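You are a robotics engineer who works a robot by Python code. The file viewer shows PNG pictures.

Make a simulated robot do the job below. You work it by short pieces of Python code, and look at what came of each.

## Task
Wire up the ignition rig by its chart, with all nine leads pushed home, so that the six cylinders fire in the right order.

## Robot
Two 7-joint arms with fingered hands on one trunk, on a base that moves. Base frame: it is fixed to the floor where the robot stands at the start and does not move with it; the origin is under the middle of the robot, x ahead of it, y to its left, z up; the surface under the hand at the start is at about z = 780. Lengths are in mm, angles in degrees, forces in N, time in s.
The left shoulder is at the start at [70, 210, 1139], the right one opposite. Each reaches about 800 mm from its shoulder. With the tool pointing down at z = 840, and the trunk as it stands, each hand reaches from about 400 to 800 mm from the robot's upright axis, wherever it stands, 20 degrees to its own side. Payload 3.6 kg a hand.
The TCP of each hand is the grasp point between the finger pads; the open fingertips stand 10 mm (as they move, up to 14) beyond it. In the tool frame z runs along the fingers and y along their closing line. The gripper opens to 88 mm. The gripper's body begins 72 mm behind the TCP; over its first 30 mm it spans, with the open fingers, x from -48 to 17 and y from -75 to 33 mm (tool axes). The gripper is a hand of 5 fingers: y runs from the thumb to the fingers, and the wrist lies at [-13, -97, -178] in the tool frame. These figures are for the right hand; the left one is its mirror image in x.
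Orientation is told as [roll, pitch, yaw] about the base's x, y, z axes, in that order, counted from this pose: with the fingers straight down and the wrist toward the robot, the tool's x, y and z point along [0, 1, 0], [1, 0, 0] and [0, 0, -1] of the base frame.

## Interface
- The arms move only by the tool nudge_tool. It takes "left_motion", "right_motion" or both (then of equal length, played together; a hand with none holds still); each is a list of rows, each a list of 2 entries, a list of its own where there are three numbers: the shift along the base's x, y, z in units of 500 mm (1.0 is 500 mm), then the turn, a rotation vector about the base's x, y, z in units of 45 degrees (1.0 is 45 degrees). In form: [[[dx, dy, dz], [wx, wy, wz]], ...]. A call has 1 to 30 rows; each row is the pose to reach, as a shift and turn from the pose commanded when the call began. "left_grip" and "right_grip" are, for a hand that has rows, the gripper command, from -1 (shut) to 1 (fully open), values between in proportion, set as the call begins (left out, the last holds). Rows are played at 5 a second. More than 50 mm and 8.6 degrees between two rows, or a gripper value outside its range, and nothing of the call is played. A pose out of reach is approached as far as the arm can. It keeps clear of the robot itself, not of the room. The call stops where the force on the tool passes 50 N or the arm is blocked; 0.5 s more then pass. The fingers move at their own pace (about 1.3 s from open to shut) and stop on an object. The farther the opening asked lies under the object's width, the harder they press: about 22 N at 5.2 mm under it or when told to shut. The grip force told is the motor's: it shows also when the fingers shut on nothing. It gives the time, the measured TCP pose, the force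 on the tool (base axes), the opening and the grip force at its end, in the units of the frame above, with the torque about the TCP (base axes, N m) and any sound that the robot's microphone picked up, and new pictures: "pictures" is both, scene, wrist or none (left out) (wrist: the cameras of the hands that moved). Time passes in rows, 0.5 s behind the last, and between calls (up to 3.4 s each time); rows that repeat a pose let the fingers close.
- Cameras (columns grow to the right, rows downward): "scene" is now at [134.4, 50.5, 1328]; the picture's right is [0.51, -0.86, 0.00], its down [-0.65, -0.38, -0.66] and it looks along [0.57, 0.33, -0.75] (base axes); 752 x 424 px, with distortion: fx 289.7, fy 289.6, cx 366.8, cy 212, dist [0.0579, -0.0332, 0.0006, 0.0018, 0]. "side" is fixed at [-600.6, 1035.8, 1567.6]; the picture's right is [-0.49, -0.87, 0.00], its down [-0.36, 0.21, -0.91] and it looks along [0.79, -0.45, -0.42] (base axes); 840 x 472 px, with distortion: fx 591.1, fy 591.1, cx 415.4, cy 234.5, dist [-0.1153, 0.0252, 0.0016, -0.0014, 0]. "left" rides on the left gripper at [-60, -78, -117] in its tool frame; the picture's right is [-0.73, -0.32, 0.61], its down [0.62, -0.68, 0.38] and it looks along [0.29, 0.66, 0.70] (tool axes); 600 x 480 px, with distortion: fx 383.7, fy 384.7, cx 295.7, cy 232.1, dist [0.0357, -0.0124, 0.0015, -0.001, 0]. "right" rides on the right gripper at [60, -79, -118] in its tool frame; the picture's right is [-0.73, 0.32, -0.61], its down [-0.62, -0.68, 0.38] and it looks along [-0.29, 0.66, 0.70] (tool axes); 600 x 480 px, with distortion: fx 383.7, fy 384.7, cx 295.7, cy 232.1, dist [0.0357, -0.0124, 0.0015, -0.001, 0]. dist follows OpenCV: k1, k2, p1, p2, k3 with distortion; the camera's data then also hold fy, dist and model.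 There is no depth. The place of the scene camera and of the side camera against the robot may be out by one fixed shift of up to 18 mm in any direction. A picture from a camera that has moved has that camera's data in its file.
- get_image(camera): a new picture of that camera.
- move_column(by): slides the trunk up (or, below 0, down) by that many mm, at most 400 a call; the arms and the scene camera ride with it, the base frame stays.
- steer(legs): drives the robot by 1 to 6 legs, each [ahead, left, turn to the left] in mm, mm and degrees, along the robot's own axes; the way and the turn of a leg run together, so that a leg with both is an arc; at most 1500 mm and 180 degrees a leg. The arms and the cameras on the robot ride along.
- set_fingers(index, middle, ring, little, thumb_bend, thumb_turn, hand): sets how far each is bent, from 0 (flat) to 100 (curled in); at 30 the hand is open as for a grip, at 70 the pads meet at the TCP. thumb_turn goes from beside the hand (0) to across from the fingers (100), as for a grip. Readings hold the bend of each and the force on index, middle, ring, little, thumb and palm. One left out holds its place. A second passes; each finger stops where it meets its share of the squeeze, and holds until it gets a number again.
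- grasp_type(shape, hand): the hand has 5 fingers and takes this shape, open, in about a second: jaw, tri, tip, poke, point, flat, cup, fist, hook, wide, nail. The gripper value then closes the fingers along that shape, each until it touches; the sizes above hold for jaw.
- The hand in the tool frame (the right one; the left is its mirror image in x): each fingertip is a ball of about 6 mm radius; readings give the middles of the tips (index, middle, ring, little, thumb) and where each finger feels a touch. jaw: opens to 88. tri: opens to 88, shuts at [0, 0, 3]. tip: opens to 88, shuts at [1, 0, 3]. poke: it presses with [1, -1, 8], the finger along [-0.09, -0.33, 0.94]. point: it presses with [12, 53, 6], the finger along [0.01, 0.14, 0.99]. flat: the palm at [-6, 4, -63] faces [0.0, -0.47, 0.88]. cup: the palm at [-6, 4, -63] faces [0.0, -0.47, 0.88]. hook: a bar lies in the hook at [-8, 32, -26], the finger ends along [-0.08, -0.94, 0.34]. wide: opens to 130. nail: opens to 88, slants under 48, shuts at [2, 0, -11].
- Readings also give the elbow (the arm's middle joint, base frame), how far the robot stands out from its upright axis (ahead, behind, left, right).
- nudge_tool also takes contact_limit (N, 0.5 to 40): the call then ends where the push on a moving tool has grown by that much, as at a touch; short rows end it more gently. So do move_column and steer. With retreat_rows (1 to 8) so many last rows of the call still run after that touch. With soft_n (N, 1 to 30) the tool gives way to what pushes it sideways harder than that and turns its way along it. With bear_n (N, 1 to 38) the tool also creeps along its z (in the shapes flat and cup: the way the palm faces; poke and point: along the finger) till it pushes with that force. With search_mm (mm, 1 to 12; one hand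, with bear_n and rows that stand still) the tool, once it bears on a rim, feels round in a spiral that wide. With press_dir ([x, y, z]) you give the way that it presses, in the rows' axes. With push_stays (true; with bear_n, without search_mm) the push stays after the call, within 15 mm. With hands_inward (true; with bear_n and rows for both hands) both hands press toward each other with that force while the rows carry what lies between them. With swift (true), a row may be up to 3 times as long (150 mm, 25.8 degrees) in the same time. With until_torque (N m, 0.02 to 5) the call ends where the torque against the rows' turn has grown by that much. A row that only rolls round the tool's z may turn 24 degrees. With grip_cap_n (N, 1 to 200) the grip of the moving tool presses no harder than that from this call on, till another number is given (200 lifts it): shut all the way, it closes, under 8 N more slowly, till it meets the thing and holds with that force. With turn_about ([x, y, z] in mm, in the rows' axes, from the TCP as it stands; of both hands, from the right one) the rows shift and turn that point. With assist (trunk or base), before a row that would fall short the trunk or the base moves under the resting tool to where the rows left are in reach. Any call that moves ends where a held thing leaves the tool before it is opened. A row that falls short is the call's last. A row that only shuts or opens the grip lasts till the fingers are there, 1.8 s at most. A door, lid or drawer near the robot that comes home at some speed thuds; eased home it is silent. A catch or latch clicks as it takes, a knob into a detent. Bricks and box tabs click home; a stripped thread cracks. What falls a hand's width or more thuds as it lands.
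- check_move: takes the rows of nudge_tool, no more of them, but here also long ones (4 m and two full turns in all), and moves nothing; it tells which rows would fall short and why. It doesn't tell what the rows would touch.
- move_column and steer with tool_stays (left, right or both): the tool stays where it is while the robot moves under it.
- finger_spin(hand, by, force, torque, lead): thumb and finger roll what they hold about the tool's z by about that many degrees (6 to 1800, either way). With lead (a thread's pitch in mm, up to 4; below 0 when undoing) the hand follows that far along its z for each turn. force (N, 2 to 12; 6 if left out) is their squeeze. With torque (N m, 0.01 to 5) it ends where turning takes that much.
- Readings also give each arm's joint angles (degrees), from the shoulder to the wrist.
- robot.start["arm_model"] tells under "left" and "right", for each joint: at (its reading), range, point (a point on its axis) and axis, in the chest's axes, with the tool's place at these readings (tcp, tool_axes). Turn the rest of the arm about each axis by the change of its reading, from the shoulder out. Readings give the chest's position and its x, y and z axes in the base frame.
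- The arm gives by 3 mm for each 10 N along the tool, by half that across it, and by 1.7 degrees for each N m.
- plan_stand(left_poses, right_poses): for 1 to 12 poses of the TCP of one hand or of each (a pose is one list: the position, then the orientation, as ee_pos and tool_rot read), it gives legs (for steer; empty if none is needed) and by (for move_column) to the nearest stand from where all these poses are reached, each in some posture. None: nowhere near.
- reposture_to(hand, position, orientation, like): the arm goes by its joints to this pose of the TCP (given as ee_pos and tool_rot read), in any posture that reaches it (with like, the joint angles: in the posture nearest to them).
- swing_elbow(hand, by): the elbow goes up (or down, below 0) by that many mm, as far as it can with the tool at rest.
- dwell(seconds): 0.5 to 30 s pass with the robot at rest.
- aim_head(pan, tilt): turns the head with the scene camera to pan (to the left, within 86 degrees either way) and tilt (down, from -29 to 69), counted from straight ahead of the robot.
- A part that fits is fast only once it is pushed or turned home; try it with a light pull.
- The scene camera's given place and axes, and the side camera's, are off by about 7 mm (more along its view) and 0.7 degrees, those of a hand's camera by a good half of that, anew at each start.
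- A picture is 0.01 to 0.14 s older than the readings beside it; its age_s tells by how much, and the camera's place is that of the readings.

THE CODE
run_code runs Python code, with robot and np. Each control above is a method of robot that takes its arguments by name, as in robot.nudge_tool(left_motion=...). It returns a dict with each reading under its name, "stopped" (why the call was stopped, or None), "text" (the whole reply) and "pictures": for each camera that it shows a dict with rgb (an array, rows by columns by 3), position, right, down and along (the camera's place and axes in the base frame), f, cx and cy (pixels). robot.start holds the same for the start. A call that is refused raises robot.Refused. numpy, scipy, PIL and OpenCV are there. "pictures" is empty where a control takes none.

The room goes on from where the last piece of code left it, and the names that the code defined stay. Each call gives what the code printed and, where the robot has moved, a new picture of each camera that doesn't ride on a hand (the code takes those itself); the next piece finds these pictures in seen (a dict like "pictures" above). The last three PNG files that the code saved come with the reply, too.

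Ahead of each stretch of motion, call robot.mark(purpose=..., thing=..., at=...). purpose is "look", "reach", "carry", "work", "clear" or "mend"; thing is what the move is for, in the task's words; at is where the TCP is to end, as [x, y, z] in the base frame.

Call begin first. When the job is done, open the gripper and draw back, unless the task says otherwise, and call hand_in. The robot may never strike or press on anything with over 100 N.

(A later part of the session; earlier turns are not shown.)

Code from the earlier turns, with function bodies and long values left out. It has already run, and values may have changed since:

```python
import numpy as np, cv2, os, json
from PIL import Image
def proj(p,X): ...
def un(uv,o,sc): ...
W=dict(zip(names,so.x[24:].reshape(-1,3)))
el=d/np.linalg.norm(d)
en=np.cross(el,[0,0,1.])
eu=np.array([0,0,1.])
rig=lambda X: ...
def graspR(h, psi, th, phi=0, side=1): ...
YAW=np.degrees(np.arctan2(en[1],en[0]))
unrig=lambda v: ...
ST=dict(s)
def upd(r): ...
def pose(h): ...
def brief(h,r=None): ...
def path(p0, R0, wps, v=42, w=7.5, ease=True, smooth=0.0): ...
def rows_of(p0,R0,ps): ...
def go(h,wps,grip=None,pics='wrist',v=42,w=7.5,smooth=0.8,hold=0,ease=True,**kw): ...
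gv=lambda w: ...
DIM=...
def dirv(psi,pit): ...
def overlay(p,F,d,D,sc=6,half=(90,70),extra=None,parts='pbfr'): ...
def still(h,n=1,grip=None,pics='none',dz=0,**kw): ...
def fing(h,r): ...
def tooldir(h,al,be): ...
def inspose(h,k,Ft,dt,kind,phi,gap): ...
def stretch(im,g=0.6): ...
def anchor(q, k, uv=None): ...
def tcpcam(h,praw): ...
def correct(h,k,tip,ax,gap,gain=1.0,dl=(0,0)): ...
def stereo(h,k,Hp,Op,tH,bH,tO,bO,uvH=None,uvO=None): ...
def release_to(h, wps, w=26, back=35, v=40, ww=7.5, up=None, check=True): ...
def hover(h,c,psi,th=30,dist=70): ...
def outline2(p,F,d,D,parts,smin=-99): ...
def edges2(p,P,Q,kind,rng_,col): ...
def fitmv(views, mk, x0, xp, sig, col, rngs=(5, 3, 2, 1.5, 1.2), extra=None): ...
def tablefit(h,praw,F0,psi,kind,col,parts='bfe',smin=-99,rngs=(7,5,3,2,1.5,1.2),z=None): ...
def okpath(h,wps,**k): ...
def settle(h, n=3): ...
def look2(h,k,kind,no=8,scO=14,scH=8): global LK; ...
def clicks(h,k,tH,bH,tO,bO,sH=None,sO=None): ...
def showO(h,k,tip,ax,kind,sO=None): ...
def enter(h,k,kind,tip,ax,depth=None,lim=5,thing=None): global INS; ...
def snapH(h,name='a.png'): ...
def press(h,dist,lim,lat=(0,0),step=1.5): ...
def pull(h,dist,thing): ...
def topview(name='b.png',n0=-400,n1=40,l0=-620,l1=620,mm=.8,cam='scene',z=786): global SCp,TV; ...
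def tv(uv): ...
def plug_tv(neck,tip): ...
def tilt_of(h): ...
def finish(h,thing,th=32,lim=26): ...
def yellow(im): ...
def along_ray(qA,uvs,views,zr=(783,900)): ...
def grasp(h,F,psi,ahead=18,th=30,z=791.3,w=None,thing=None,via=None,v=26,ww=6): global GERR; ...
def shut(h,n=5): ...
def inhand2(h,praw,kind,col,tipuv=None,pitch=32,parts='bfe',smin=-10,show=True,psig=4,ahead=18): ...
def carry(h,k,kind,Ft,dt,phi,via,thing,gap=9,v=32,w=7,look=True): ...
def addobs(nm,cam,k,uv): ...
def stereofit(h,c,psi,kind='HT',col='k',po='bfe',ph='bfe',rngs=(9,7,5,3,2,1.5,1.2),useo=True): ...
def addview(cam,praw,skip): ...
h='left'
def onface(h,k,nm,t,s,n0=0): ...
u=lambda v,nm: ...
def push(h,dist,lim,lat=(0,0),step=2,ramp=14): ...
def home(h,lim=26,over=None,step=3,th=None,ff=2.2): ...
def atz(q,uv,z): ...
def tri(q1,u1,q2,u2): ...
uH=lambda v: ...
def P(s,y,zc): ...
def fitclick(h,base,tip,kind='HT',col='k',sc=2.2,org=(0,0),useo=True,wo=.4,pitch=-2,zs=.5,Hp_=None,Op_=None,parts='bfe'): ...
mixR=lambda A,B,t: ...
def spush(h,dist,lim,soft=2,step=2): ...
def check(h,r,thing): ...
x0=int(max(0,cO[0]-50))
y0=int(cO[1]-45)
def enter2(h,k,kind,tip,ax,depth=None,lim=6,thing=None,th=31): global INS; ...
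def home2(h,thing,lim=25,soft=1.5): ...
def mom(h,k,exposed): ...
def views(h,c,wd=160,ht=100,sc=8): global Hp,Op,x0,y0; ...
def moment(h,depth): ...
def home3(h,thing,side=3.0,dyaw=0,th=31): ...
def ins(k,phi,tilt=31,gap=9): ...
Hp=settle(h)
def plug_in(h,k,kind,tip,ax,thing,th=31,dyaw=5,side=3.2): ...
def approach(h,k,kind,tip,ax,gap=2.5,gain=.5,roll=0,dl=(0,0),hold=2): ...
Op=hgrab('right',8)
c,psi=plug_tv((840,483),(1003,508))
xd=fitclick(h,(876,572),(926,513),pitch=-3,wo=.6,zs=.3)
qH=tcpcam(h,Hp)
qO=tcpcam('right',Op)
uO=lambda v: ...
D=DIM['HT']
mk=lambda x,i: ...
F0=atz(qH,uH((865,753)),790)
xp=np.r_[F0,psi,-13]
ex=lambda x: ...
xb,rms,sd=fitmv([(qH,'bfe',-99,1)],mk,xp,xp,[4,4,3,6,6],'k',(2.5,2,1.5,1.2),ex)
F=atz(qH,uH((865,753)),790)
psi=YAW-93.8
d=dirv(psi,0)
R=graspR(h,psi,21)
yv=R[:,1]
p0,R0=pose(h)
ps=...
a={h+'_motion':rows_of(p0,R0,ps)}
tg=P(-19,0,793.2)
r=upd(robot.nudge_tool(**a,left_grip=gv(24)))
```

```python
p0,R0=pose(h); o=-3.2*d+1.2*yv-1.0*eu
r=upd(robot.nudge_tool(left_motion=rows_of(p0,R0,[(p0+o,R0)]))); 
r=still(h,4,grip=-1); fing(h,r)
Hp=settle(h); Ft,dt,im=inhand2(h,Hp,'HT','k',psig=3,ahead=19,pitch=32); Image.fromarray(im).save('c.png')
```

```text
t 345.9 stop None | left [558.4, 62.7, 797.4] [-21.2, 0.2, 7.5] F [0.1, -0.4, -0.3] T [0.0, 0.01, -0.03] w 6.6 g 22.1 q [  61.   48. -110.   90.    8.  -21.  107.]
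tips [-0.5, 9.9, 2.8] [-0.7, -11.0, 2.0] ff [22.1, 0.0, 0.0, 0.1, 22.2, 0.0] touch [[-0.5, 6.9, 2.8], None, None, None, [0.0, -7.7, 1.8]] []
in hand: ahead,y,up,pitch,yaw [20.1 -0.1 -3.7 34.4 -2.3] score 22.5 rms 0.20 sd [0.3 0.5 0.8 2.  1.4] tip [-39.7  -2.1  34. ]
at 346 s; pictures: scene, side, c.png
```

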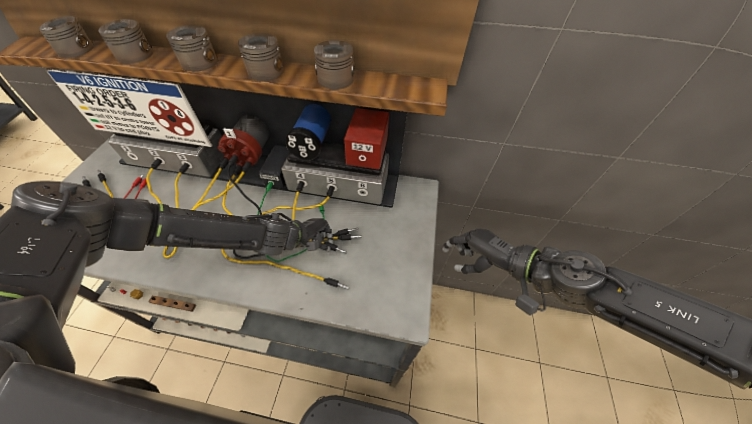

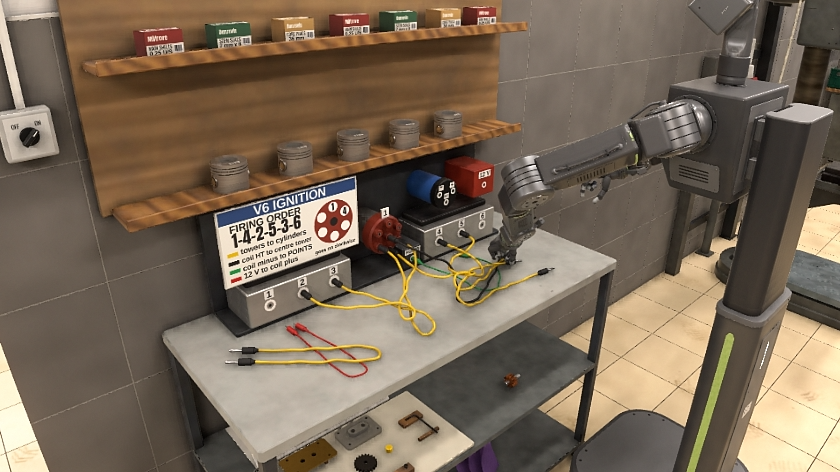

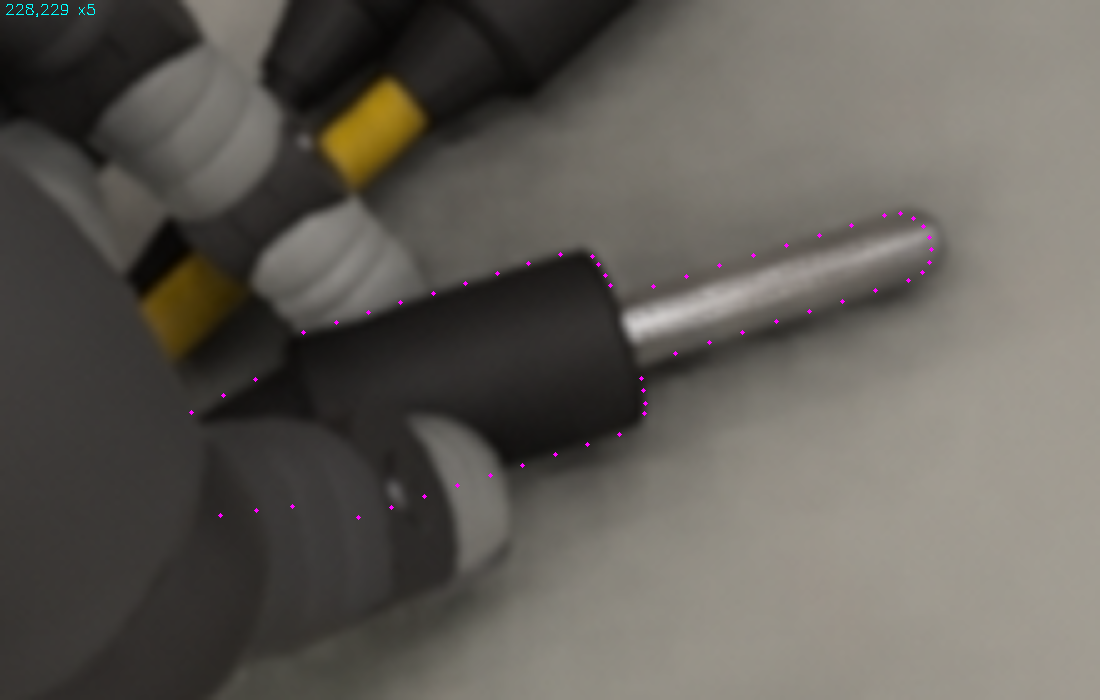

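```python
p0,R0=pose(h); robot.mark(purpose='mend',thing='deeper grip on the plug for cylinder 6',at=(p0-3.5*eu).tolist())
r=upd(robot.nudge_tool(left_motion=rows_of(p0,R0,[(p0,R0),(p0-2*eu,R0),(p0-4*eu,R0)]),left_grip=gv(21))); brief(h)
r=still(h,3,grip=-1); fing(h,r)
Hp=settle(h); Ft,dt,im=inhand2(h,Hp,'HT','k',psig=3,ahead=19,pitch=32); Image.fromarray(im).save('c.png')
```

```text
t 347.9 stop None | left [559.3, 63.0, 794.4] [-21.2, 0.2, 7.5] F [-0.7, -0.5, 0.7] T [0.02, 0.0, 0.03] w 23.1 g 0.0 q [  60.   47. -109.   89.    8.  -20.  107.]
t 349.6 stop None | left [559.1, 63.0, 794.2] [-21.2, 0.2, 7.5] F [-0.9, -0.4, 0.6] T [-0.01, 0.02, 0.0] w 7.9 g 22.4 q [  60.   47. -109.   89.    8.  -20.  107.]
tips [-1.4, 10.5, 3.3] [-0.2, -10.2, 2.0] ff [21.8, 0.1, 0.0, 0.0, 21.9, 0.0] touch [[-0.8, 6.6, 3.3], None, None, None, [-0.2, -7.0, 2.0]] []
in hand: ahead,y,up,pitch,yaw [19.2  0.9 -0.3 33.3 -2.4] score 20.2 rms 0.11 sd [0.2 0.6 0.9 2.  1.5] tip [-41.4  -1.1  29.9]
at 350 s; pictures: scene, side, c.png
```

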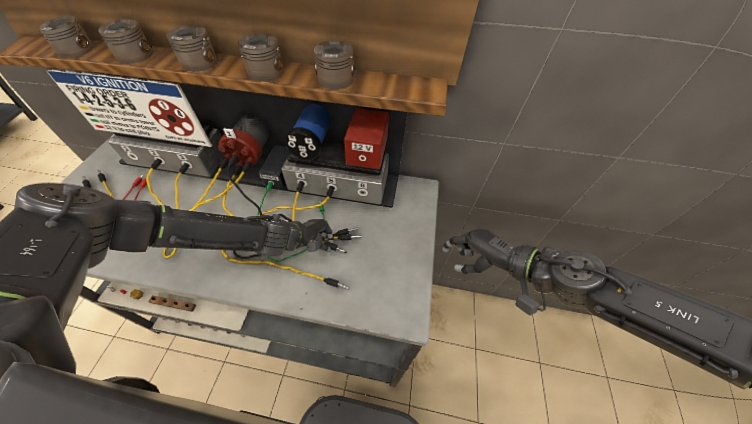

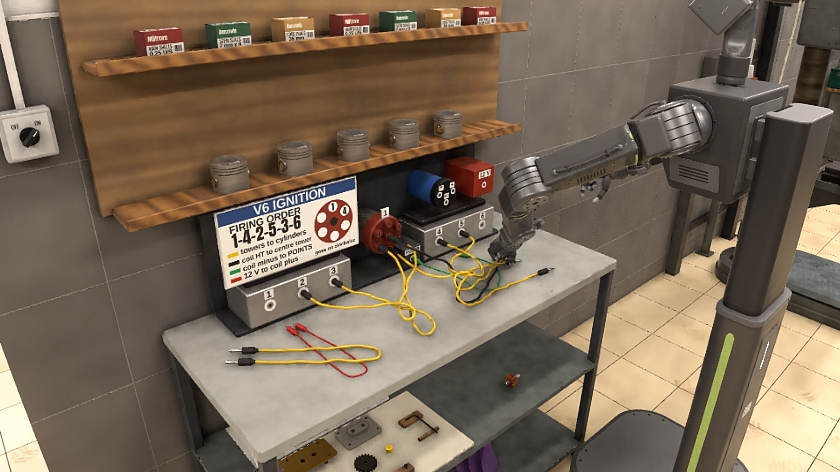

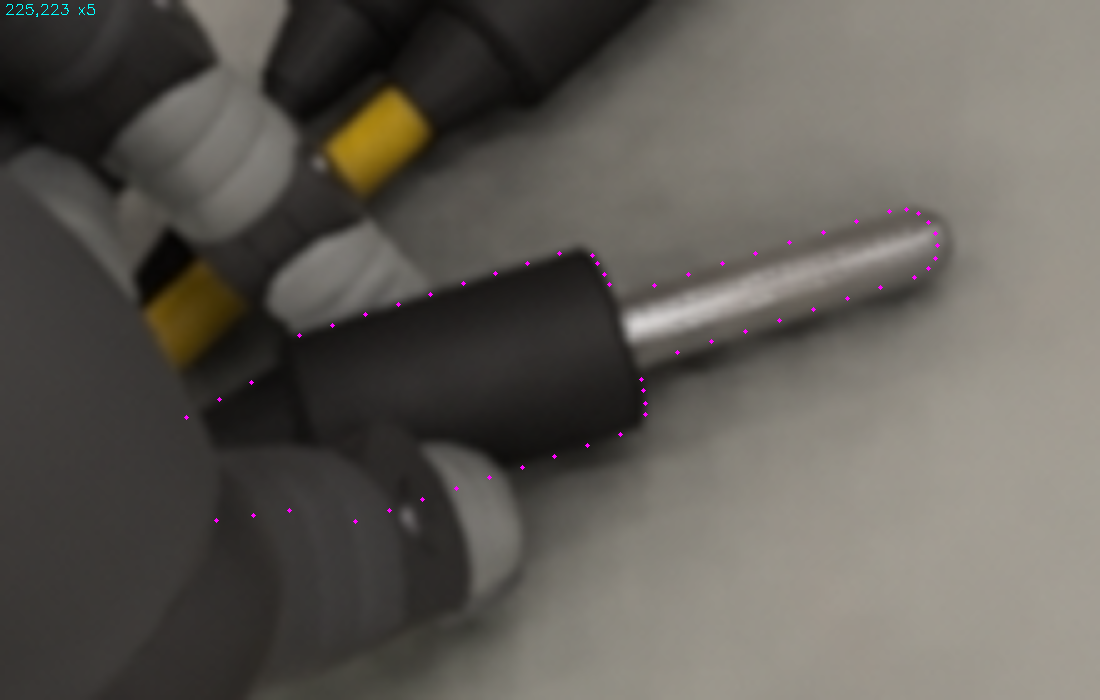

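```python
dt=tooldir(h,30,-2); p0,R0=pose(h)
via=lambda p0,R0,pp,Ri:[(p0+[0,0,30]+10*d,R0),(unrig([-135,-365,842]),graspR(h,YAW-82,28,-5)),(unrig([-102,-412,846]),graspR(h,YAW-62,30,-12)),(unrig([-92,-385,846]),mixR(graspR(h,YAW-62,30,-12),Ri,.65))]
for phi in (24,30,36):
    pp,Ri=inspose(h,'c6',Ft,dt,'HT',phi,12)
    print(phi,okpath(h,via(p0,R0,pp,Ri)+[(pp-14*en,Ri),(pp,Ri),(pp+50*en,Ri)],v=30,w=7.5))
```

```text
24 (19, 'every row is in reach')
30 (19, 'every row is in reach')
36 (19, 'every row is in reach')
at 350 s; pictures: scene, side
```

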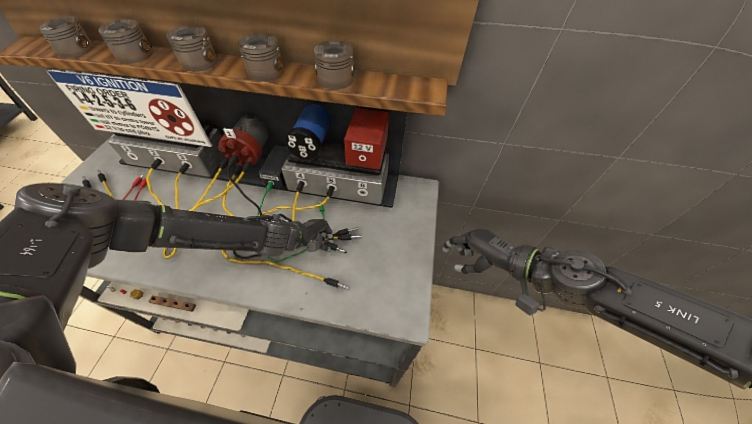

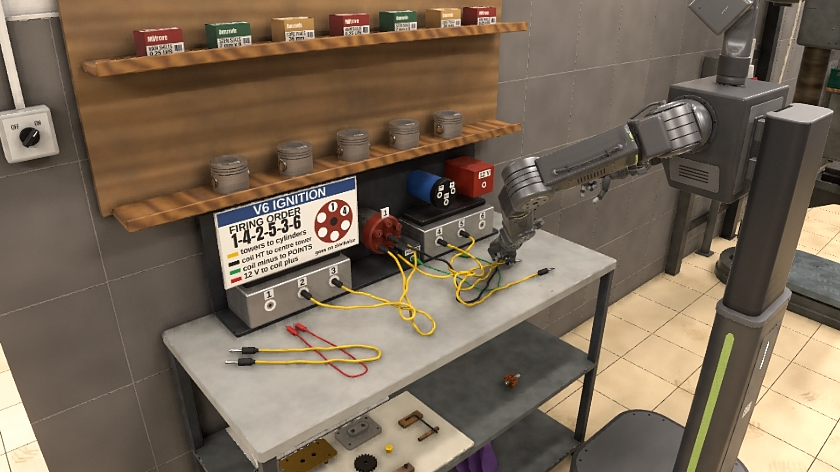

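```python
pp,Ri=inspose(h,'c6',Ft,dt,'HT',28,12); wv=via(p0,R0,pp,Ri)
robot.mark(purpose='carry',thing='yellow lead to cylinder 6',at=pp.tolist())
r=go(h,wv[:3],v=20,w=7,pics='none'); fing(h,r); Fm=np.linalg.norm(ST[h+'_wrist_force']); print('pull',Fm)
if Fm<5 and not r['stopped']:
    r=go(h,wv[3:]+[(pp-12*en,Ri),(pp,Ri)],v=22,w=7.5,hold=3,pics='none'); fing(h,r); _=look2(h,'c6','HT',scO=10)
else: views(h,pose(h)[0],260,200,4.5)
```

```text
t 352.1 stop None | left [641.1, -34.0, 843.1] [-30.0, 11.8, 39.9] F [0.2, 0.1, -0.2] T [-0.03, 0.02, -0.04] w 7.5 g 22.0 q [  62.   31. -100.   87.   27.  -47.  127.]
tips [-1.4, 10.5, 3.3] [-0.2, -10.2, 2.0] ff [21.7, 0.0, 0.0, 0.0, 21.6, 0.0] touch [[-0.3, 6.6, 3.1], None, None, None, [0.3, -6.9, 1.8]] []
pull 0.30000000000000004
t 355.0 stop None | left [665.4, 26.6, 844.3] [-28.7, 27.7, 103.8] F [0.6, 0.0, 0.4] T [0.02, -0.02, -0.03] w 7.5 g 21.9 q [ 55.  23. -83.  75.  34. -74. 168.]
tips [-1.4, 10.5, 3.3] [-1.5, -10.8, 1.6] ff [20.9, 0.0, 0.1, 0.1, 20.9, 0.1] touch [[-1.1, 6.6, 3.8], None, None, None, [-0.8, -7.6, 2.4]] []
at 357 s; pictures: scene, side, H.png, O.png
```

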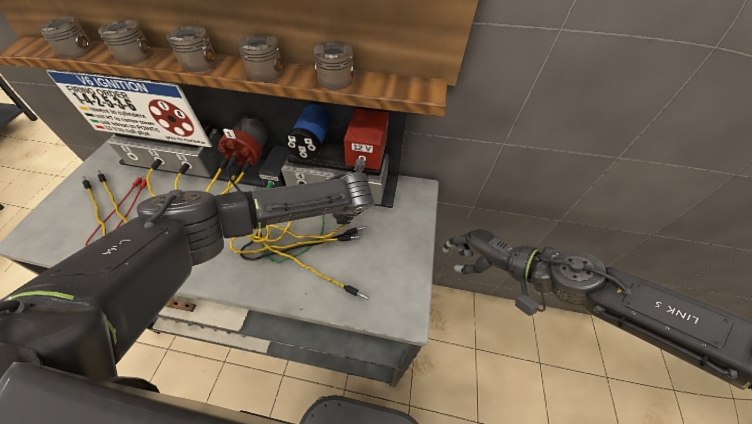

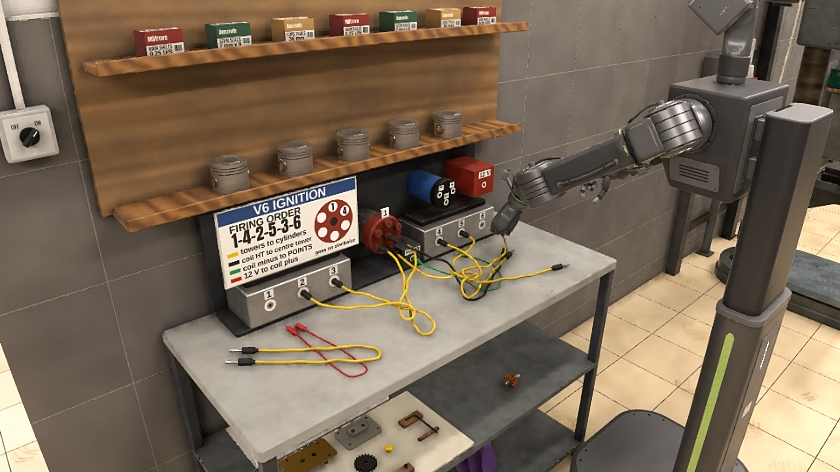

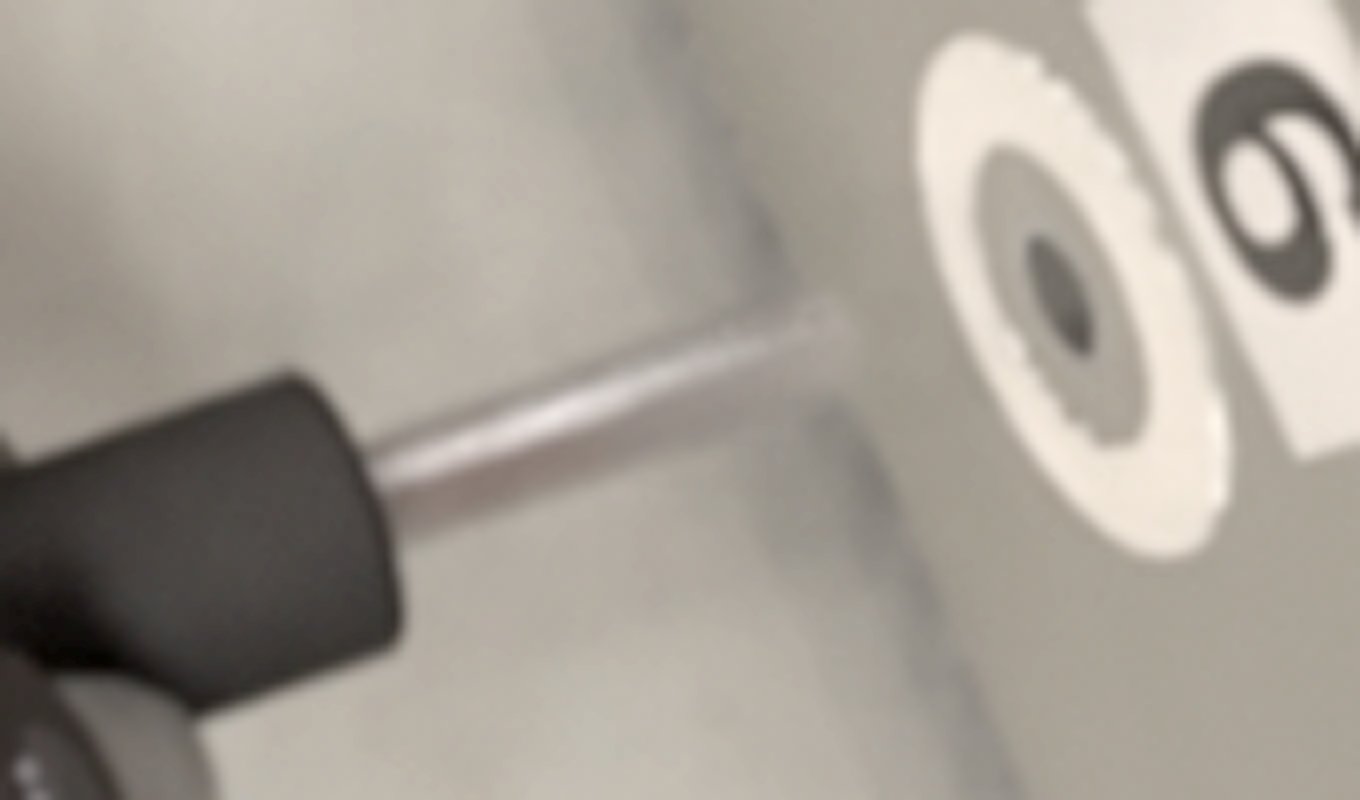

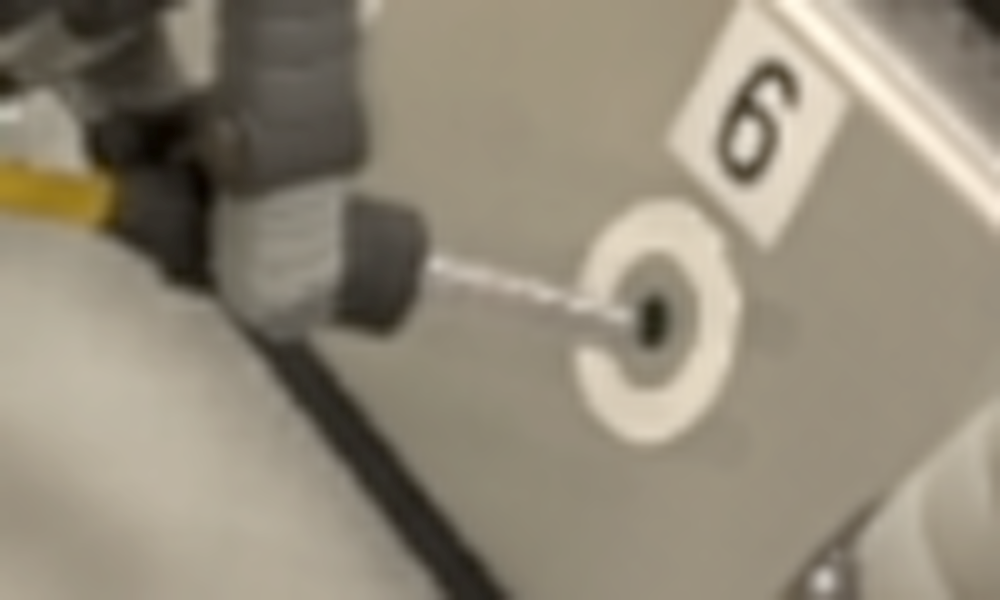

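```python
tip,ax=clicks(h,'c6',(858,330),(385,497),(632,329),(112,203),sH=(1062,297),sO=(652,322))
```

```text
anchor shifts [0.1 1.2 0.1] [-0.5  0.5  0. ] | tip-socket [-10.8   2.2  -1.5] axis l,z [-0.  -6.3] obs px resid [-5.9 -1.4]
tool tip [-43.    1.9  32.3] pitch 35.4 yaw 0.9
at 357 s; pictures: none, as the robot has not moved
```

```python
def show2(h,k,kind,tip,ax,sH,sO):
    o='left' if h=='right' else 'right'; D=DIM[kind]; ims=[]
    for nm,hh,s in (('H',h,sH),('O',o,sO)):
        q,sh=anchor(tcpcam(hh,LK[nm][0]),k,un(s,LK[nm][1],LK[nm][2])); ims.append(overlay(q,tip-D['lp']*ax,ax,D,sc=4))
    Image.fromarray(np.hstack(ims)).save('a.png')
_=look2(h,'c6','HT',scO=10); show2(h,'c6','HT',tip,ax,(1062,297),(652,322))
```

```text
at 357 s; pictures: H.png, O.png, a.png
```

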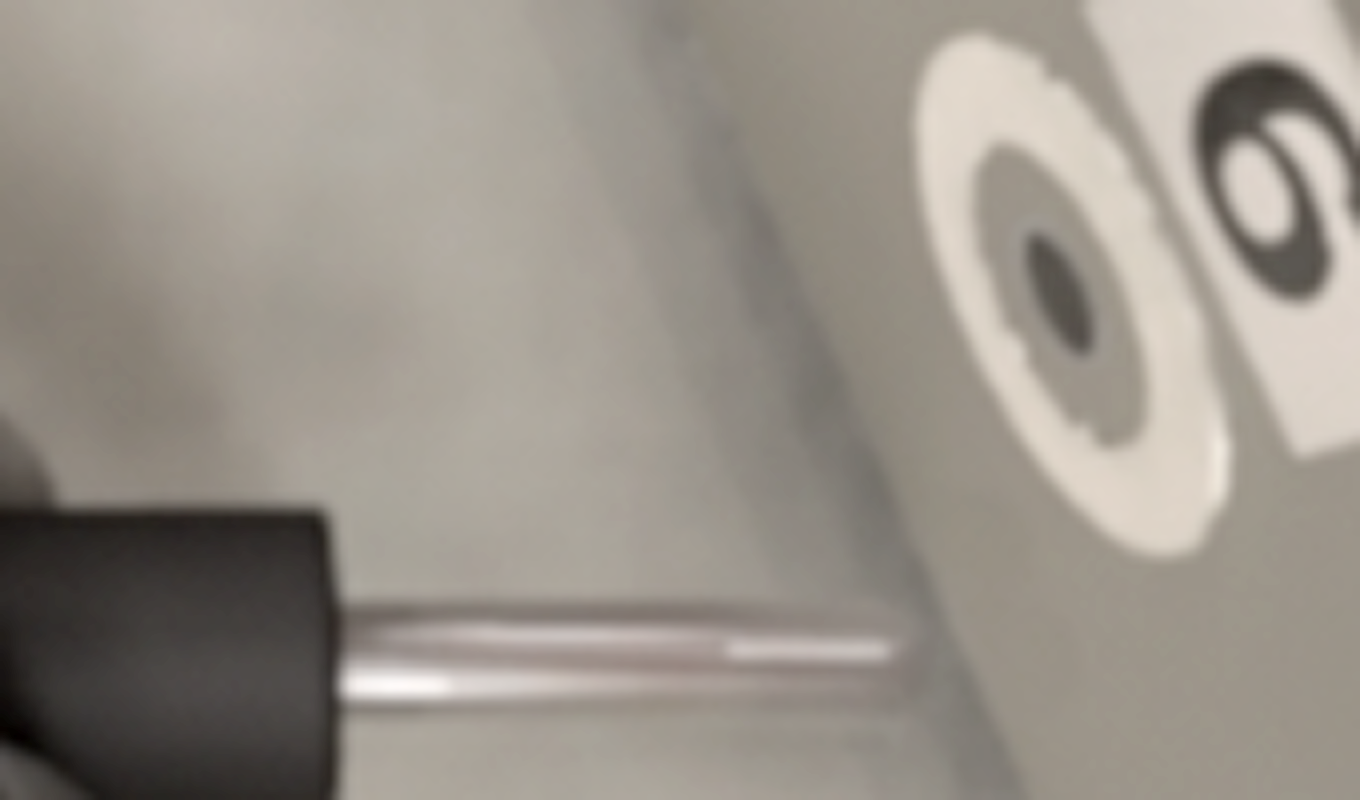

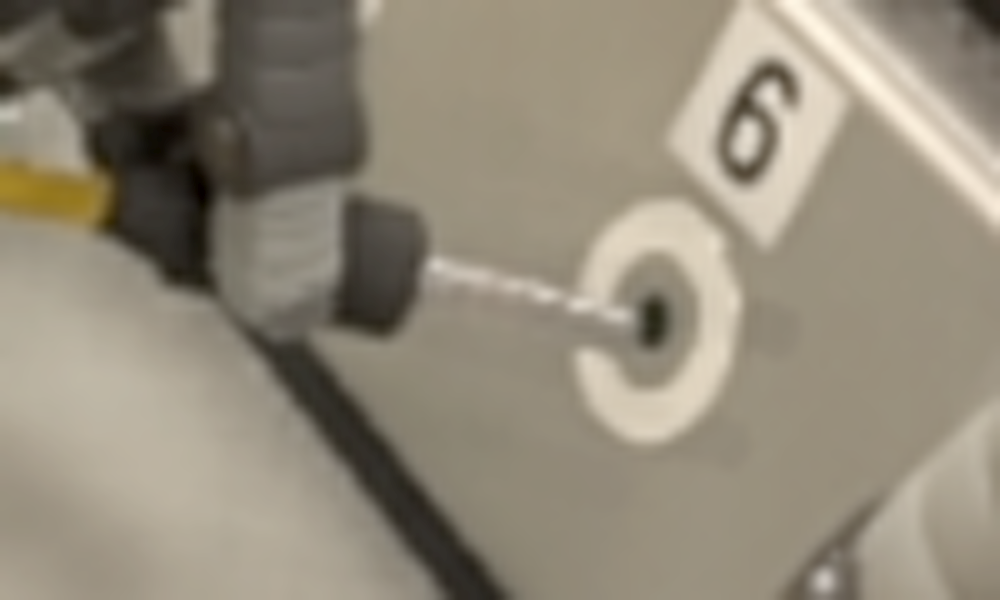

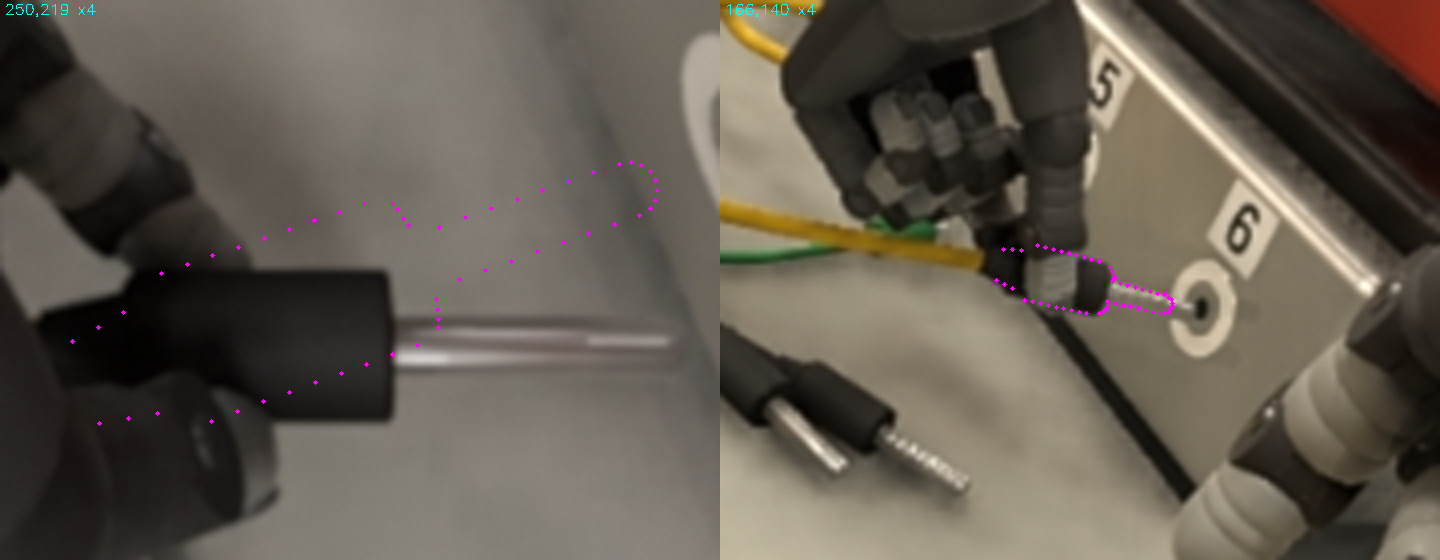

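```python
def waitsteady(h,tmax=6):
    prev=None; log=[]
    for i in range(int(tmax/.6)):
        r=upd(robot.dwell(seconds=0.6)); a=robot.get_image(camera=h)['pictures'][h]['rgb'].astype(float)
        dd=99 if prev is None else np.abs(cv2.blur(a-prev,(5,5))[230:380,250:450]).max(); prev=a
        print(r['time_s'],r[h+'_fingertips'][0],r[h+'_fingertips'][4],r[h+'_finger forces'][::4],'diff %.0f'%dd)
        if dd<7: break
waitsteady(h); _=look2(h,'c6','HT',scO=10)
```

```text
358.0 [-1.8, 10.2, 2.7] [3.0, -9.8, 2.8] [22.0, 22.0] diff 99
358.8 [-1.6, 10.3, 2.6] [1.4, -11.1, 2.1] [21.6, 21.6] diff 77
359.4 [-1.6, 10.3, 2.6] [-5.8, -9.9, 1.7] [20.6, 20.3] diff 103
360.3 [-1.6, 10.3, 2.6] [-2.5, -9.9, 2.3] [22.8, 22.1] diff 80
361.0 [-1.6, 10.3, 2.6] [-2.5, -9.9, 2.3] [22.5, 22.4] diff 9
361.6 [-1.6, 10.3, 2.6] [-2.5, -9.9, 2.3] [22.5, 22.3] diff 8
362.2 [-1.6, 10.3, 2.6] [-2.5, -9.9, 2.3] [22.5, 22.2] diff 9
362.8 [-1.6, 10.3, 2.6] [-2.5, -9.9, 2.3] [22.4, 22.3] diff 6
at 363 s; pictures: scene, side, H.png, O.png
```

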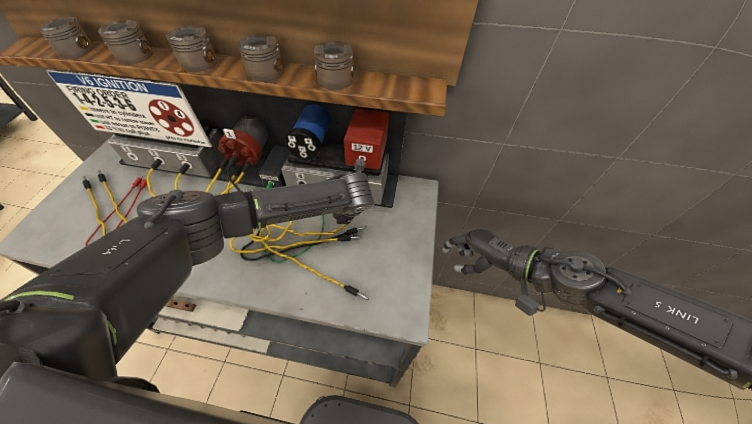

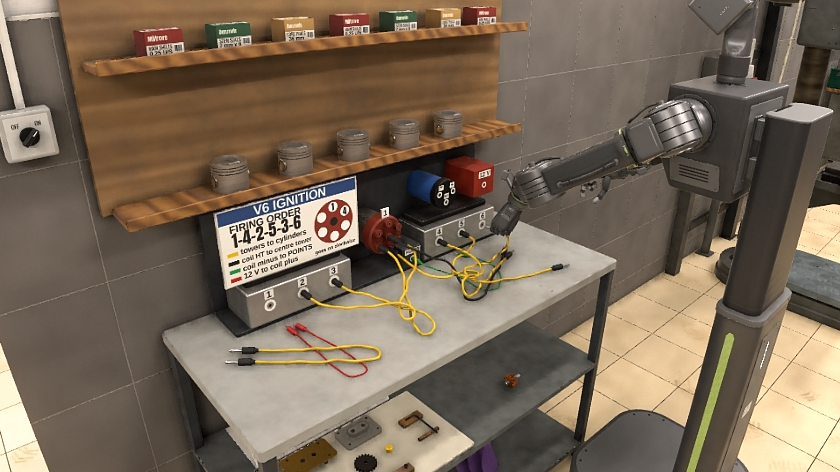

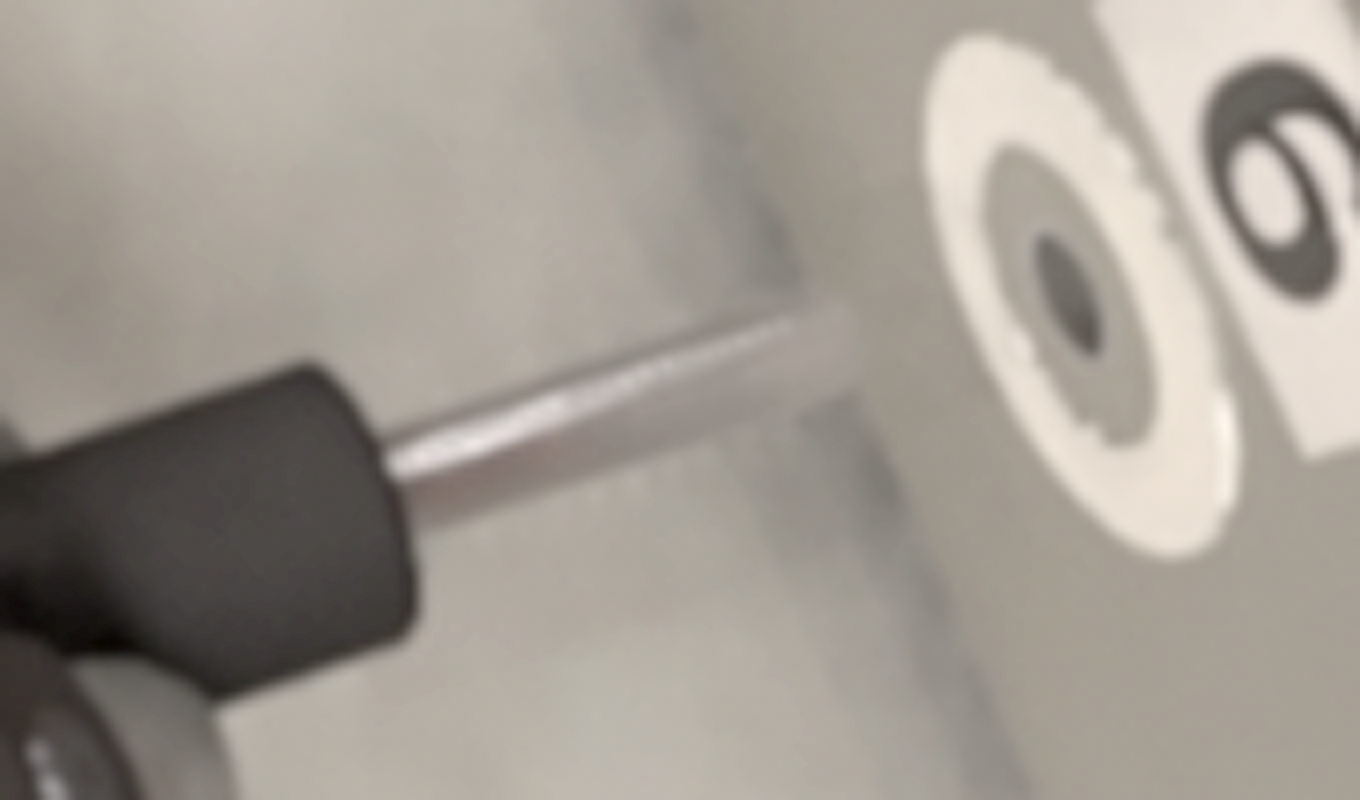

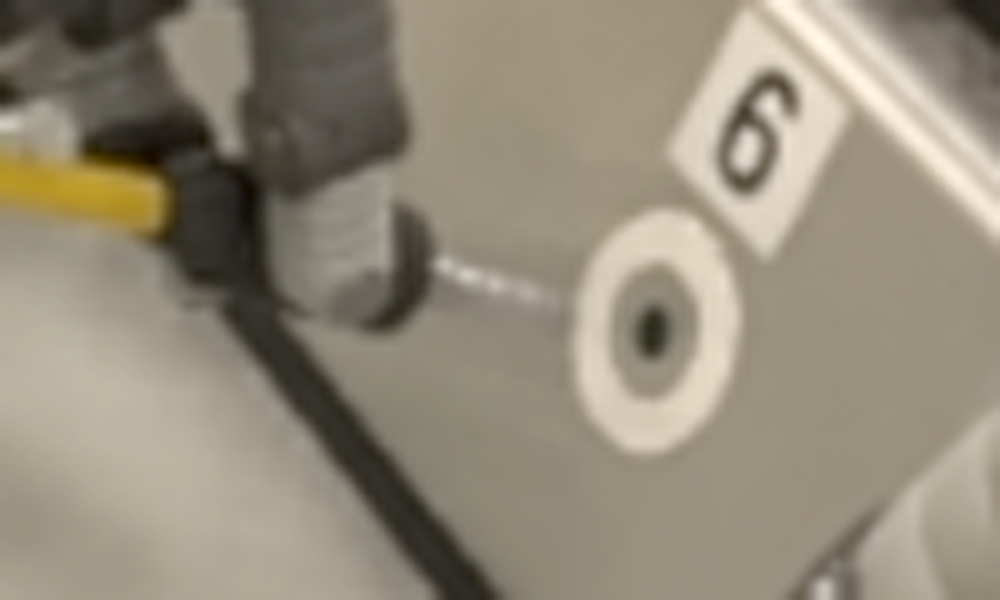

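```python
tip,ax=clicks(h,'c6',(858,335),(398,487),(580,316),(168,208),sH=(1069,297),sO=(652,331))
robot.mark(purpose='carry',thing='yellow lead to cylinder 6',at=(pose(h)[0]+W['c6']-2.5*en-tip).tolist())
_=approach(h,'c6','HT',tip,ax,gap=2.5,gain=0.0,dl=(.4,-.3),hold=1)
```

```text
anchor shifts [0.  1.3 0.1] [-0.5  0.5 -0.1] | tip-socket [-11.7   1.9   0. ] axis l,z [-1.2 -6.5] obs px resid [-0.7 -0.2]
tool tip [-42.7   1.1  30.8] pitch 36.1 yaw 0.1
t 364.0 stop None | left [674.0, 27.3, 842.3] [-28.8, 27.7, 103.7] F [-1.1, 0.3, -0.3] T [0.01, -0.01, -0.04] w 7.4 g 22.3 q [ 56.  22. -82.  72.  34. -73. 167.]
tips [-0.9, 10.7, 3.5] [-2.5, -9.9, 2.3] ff [21.7, 0.1, 0.1, 0.0, 21.8, 0.1] touch [[-2.3, 8.6, 3.4], None, None, None, [-2.4, -6.5, 3.4]] []
tracking [-0.7  0.6 -1.7]
at 368 s; pictures: scene, side, H.png, O.png
```

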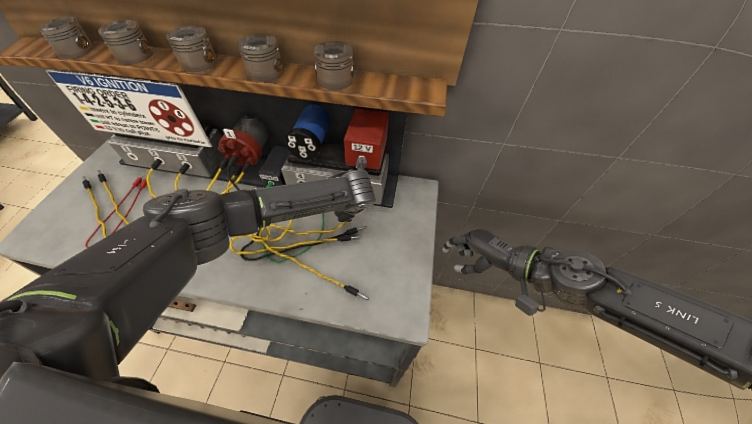

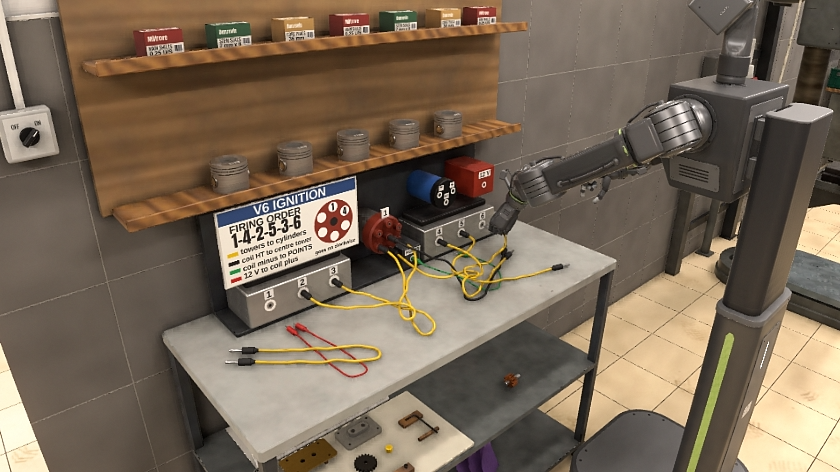

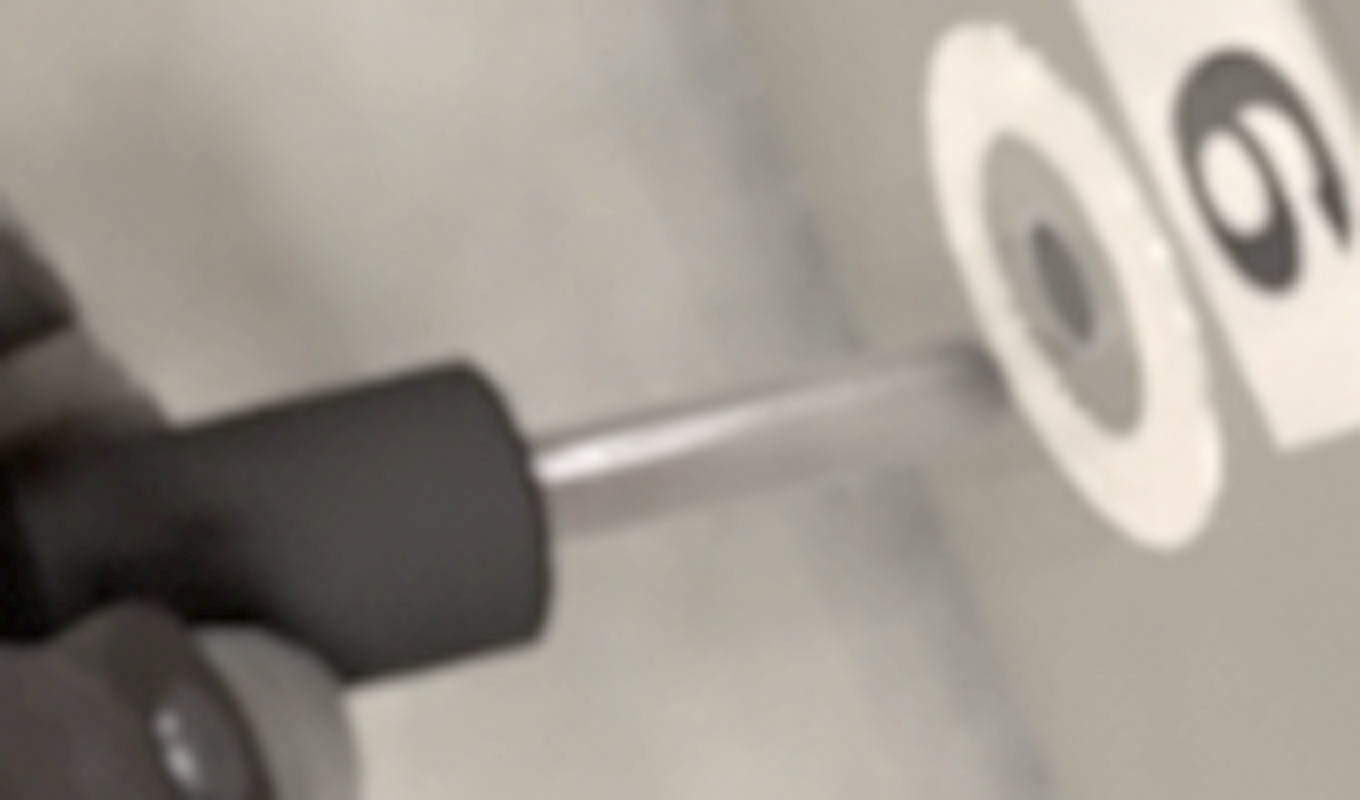

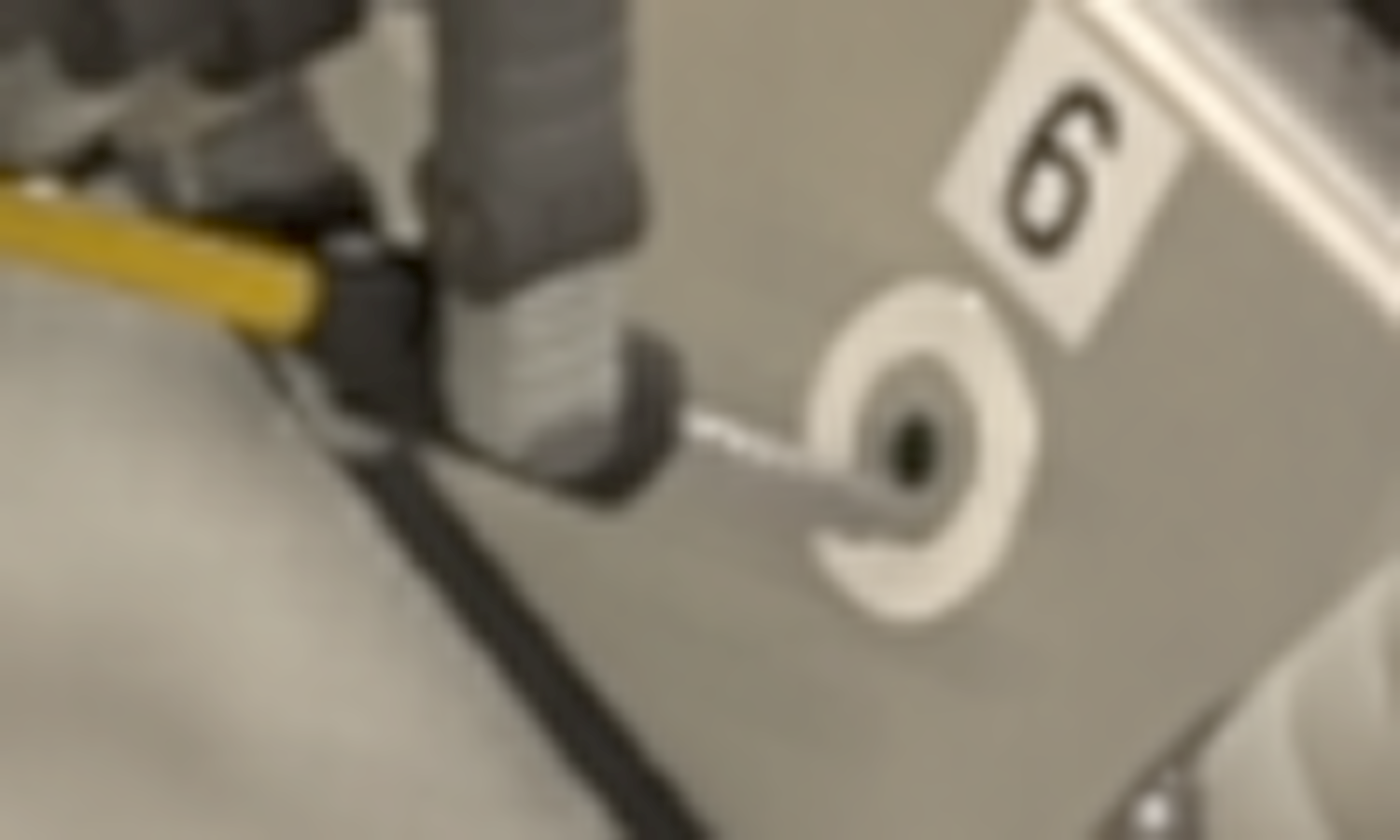

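```python
p0,R0=pose(h)
r=upd(robot.nudge_tool(left_motion=rows_of(p0,R0,[(p0+1.2*eu-.5*en,R0),(p0+2.5*eu+1*el-1*en,R0),(p0+2.5*eu+1*el-1*en,R0)]),grip_cap_n=11)); brief(h); fing(h,r)
def waitsteady(h,tmax=6,thr=11):
    prev=robot.get_image(camera=h)['pictures'][h]['rgb'].astype(float)
    for i in range(int(tmax/.6)):
        r=upd(robot.dwell(seconds=0.6)); a=robot.get_image(camera=h)['pictures'][h]['rgb'].astype(float)
        dd=np.abs(cv2.blur(a-prev,(5,5))[230:380,250:450]).max(); prev=a
        print(r['time_s'],r[h+'_fingertips'][0],r[h+'_fingertips'][4],r[h+'_finger forces'][::4],'diff %.0f'%dd)
        if dd<thr: break
waitsteady(h); _=look2(h,'c6','HT')
```

```text
t 372.9 stop None | left [673.2, 28.4, 845.3] [-28.8, 27.7, 103.7] F [0.1, 0.0, -0.8] T [0.0, -0.02, 0.0] w 5.9 g 10.7 q [ 56.  22. -82.  72.  34. -73. 167.]
tips [-0.9, 10.7, 3.5] [1.2, -10.3, 3.3] ff [11.8, 0.1, 0.1, 0.1, 12.0, 0.0] touch [[-0.1, 8.4, 4.6], None, None, None, [-0.4, -7.1, 3.3]] []
373.9 [-0.9, 10.7, 3.5] [1.1, -11.4, 3.1] [12.4, 12.4] diff 31
374.9 [-0.9, 10.7, 3.5] [1.1, -11.4, 3.1] [12.4, 12.3] diff 43
375.9 [-1.1, 10.5, 3.7] [1.1, -11.4, 3.1] [12.6, 12.2] diff 26
376.6 [-3.1, 10.6, 4.5] [1.1, -11.4, 3.1] [11.4, 11.3] diff 66
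377.2 [-3.1, 10.6, 4.5] [1.1, -11.4, 3.1] [11.7, 11.5] diff 23
377.8 [-3.1, 10.6, 4.5] [-0.5, -10.5, 3.1] [11.6, 11.5] diff 41
378.4 [-3.1, 10.6, 4.5] [-0.5, -10.5, 3.1] [11.6, 11.5] diff 25
379.0 [-3.1, 10.6, 4.5] [-0.5, -10.5, 3.1] [11.6, 11.4] diff 11
379.6 [-2.2, 11.0, 3.8] [-2.5, -9.3, 3.9] [12.2, 12.1] diff 85
380.5 [0.7, 12.1, 4.4] [-2.8, -8.5, 2.8] [11.7, 11.4] diff 66
at 381 s; pictures: scene, side, H.png, O.png
```

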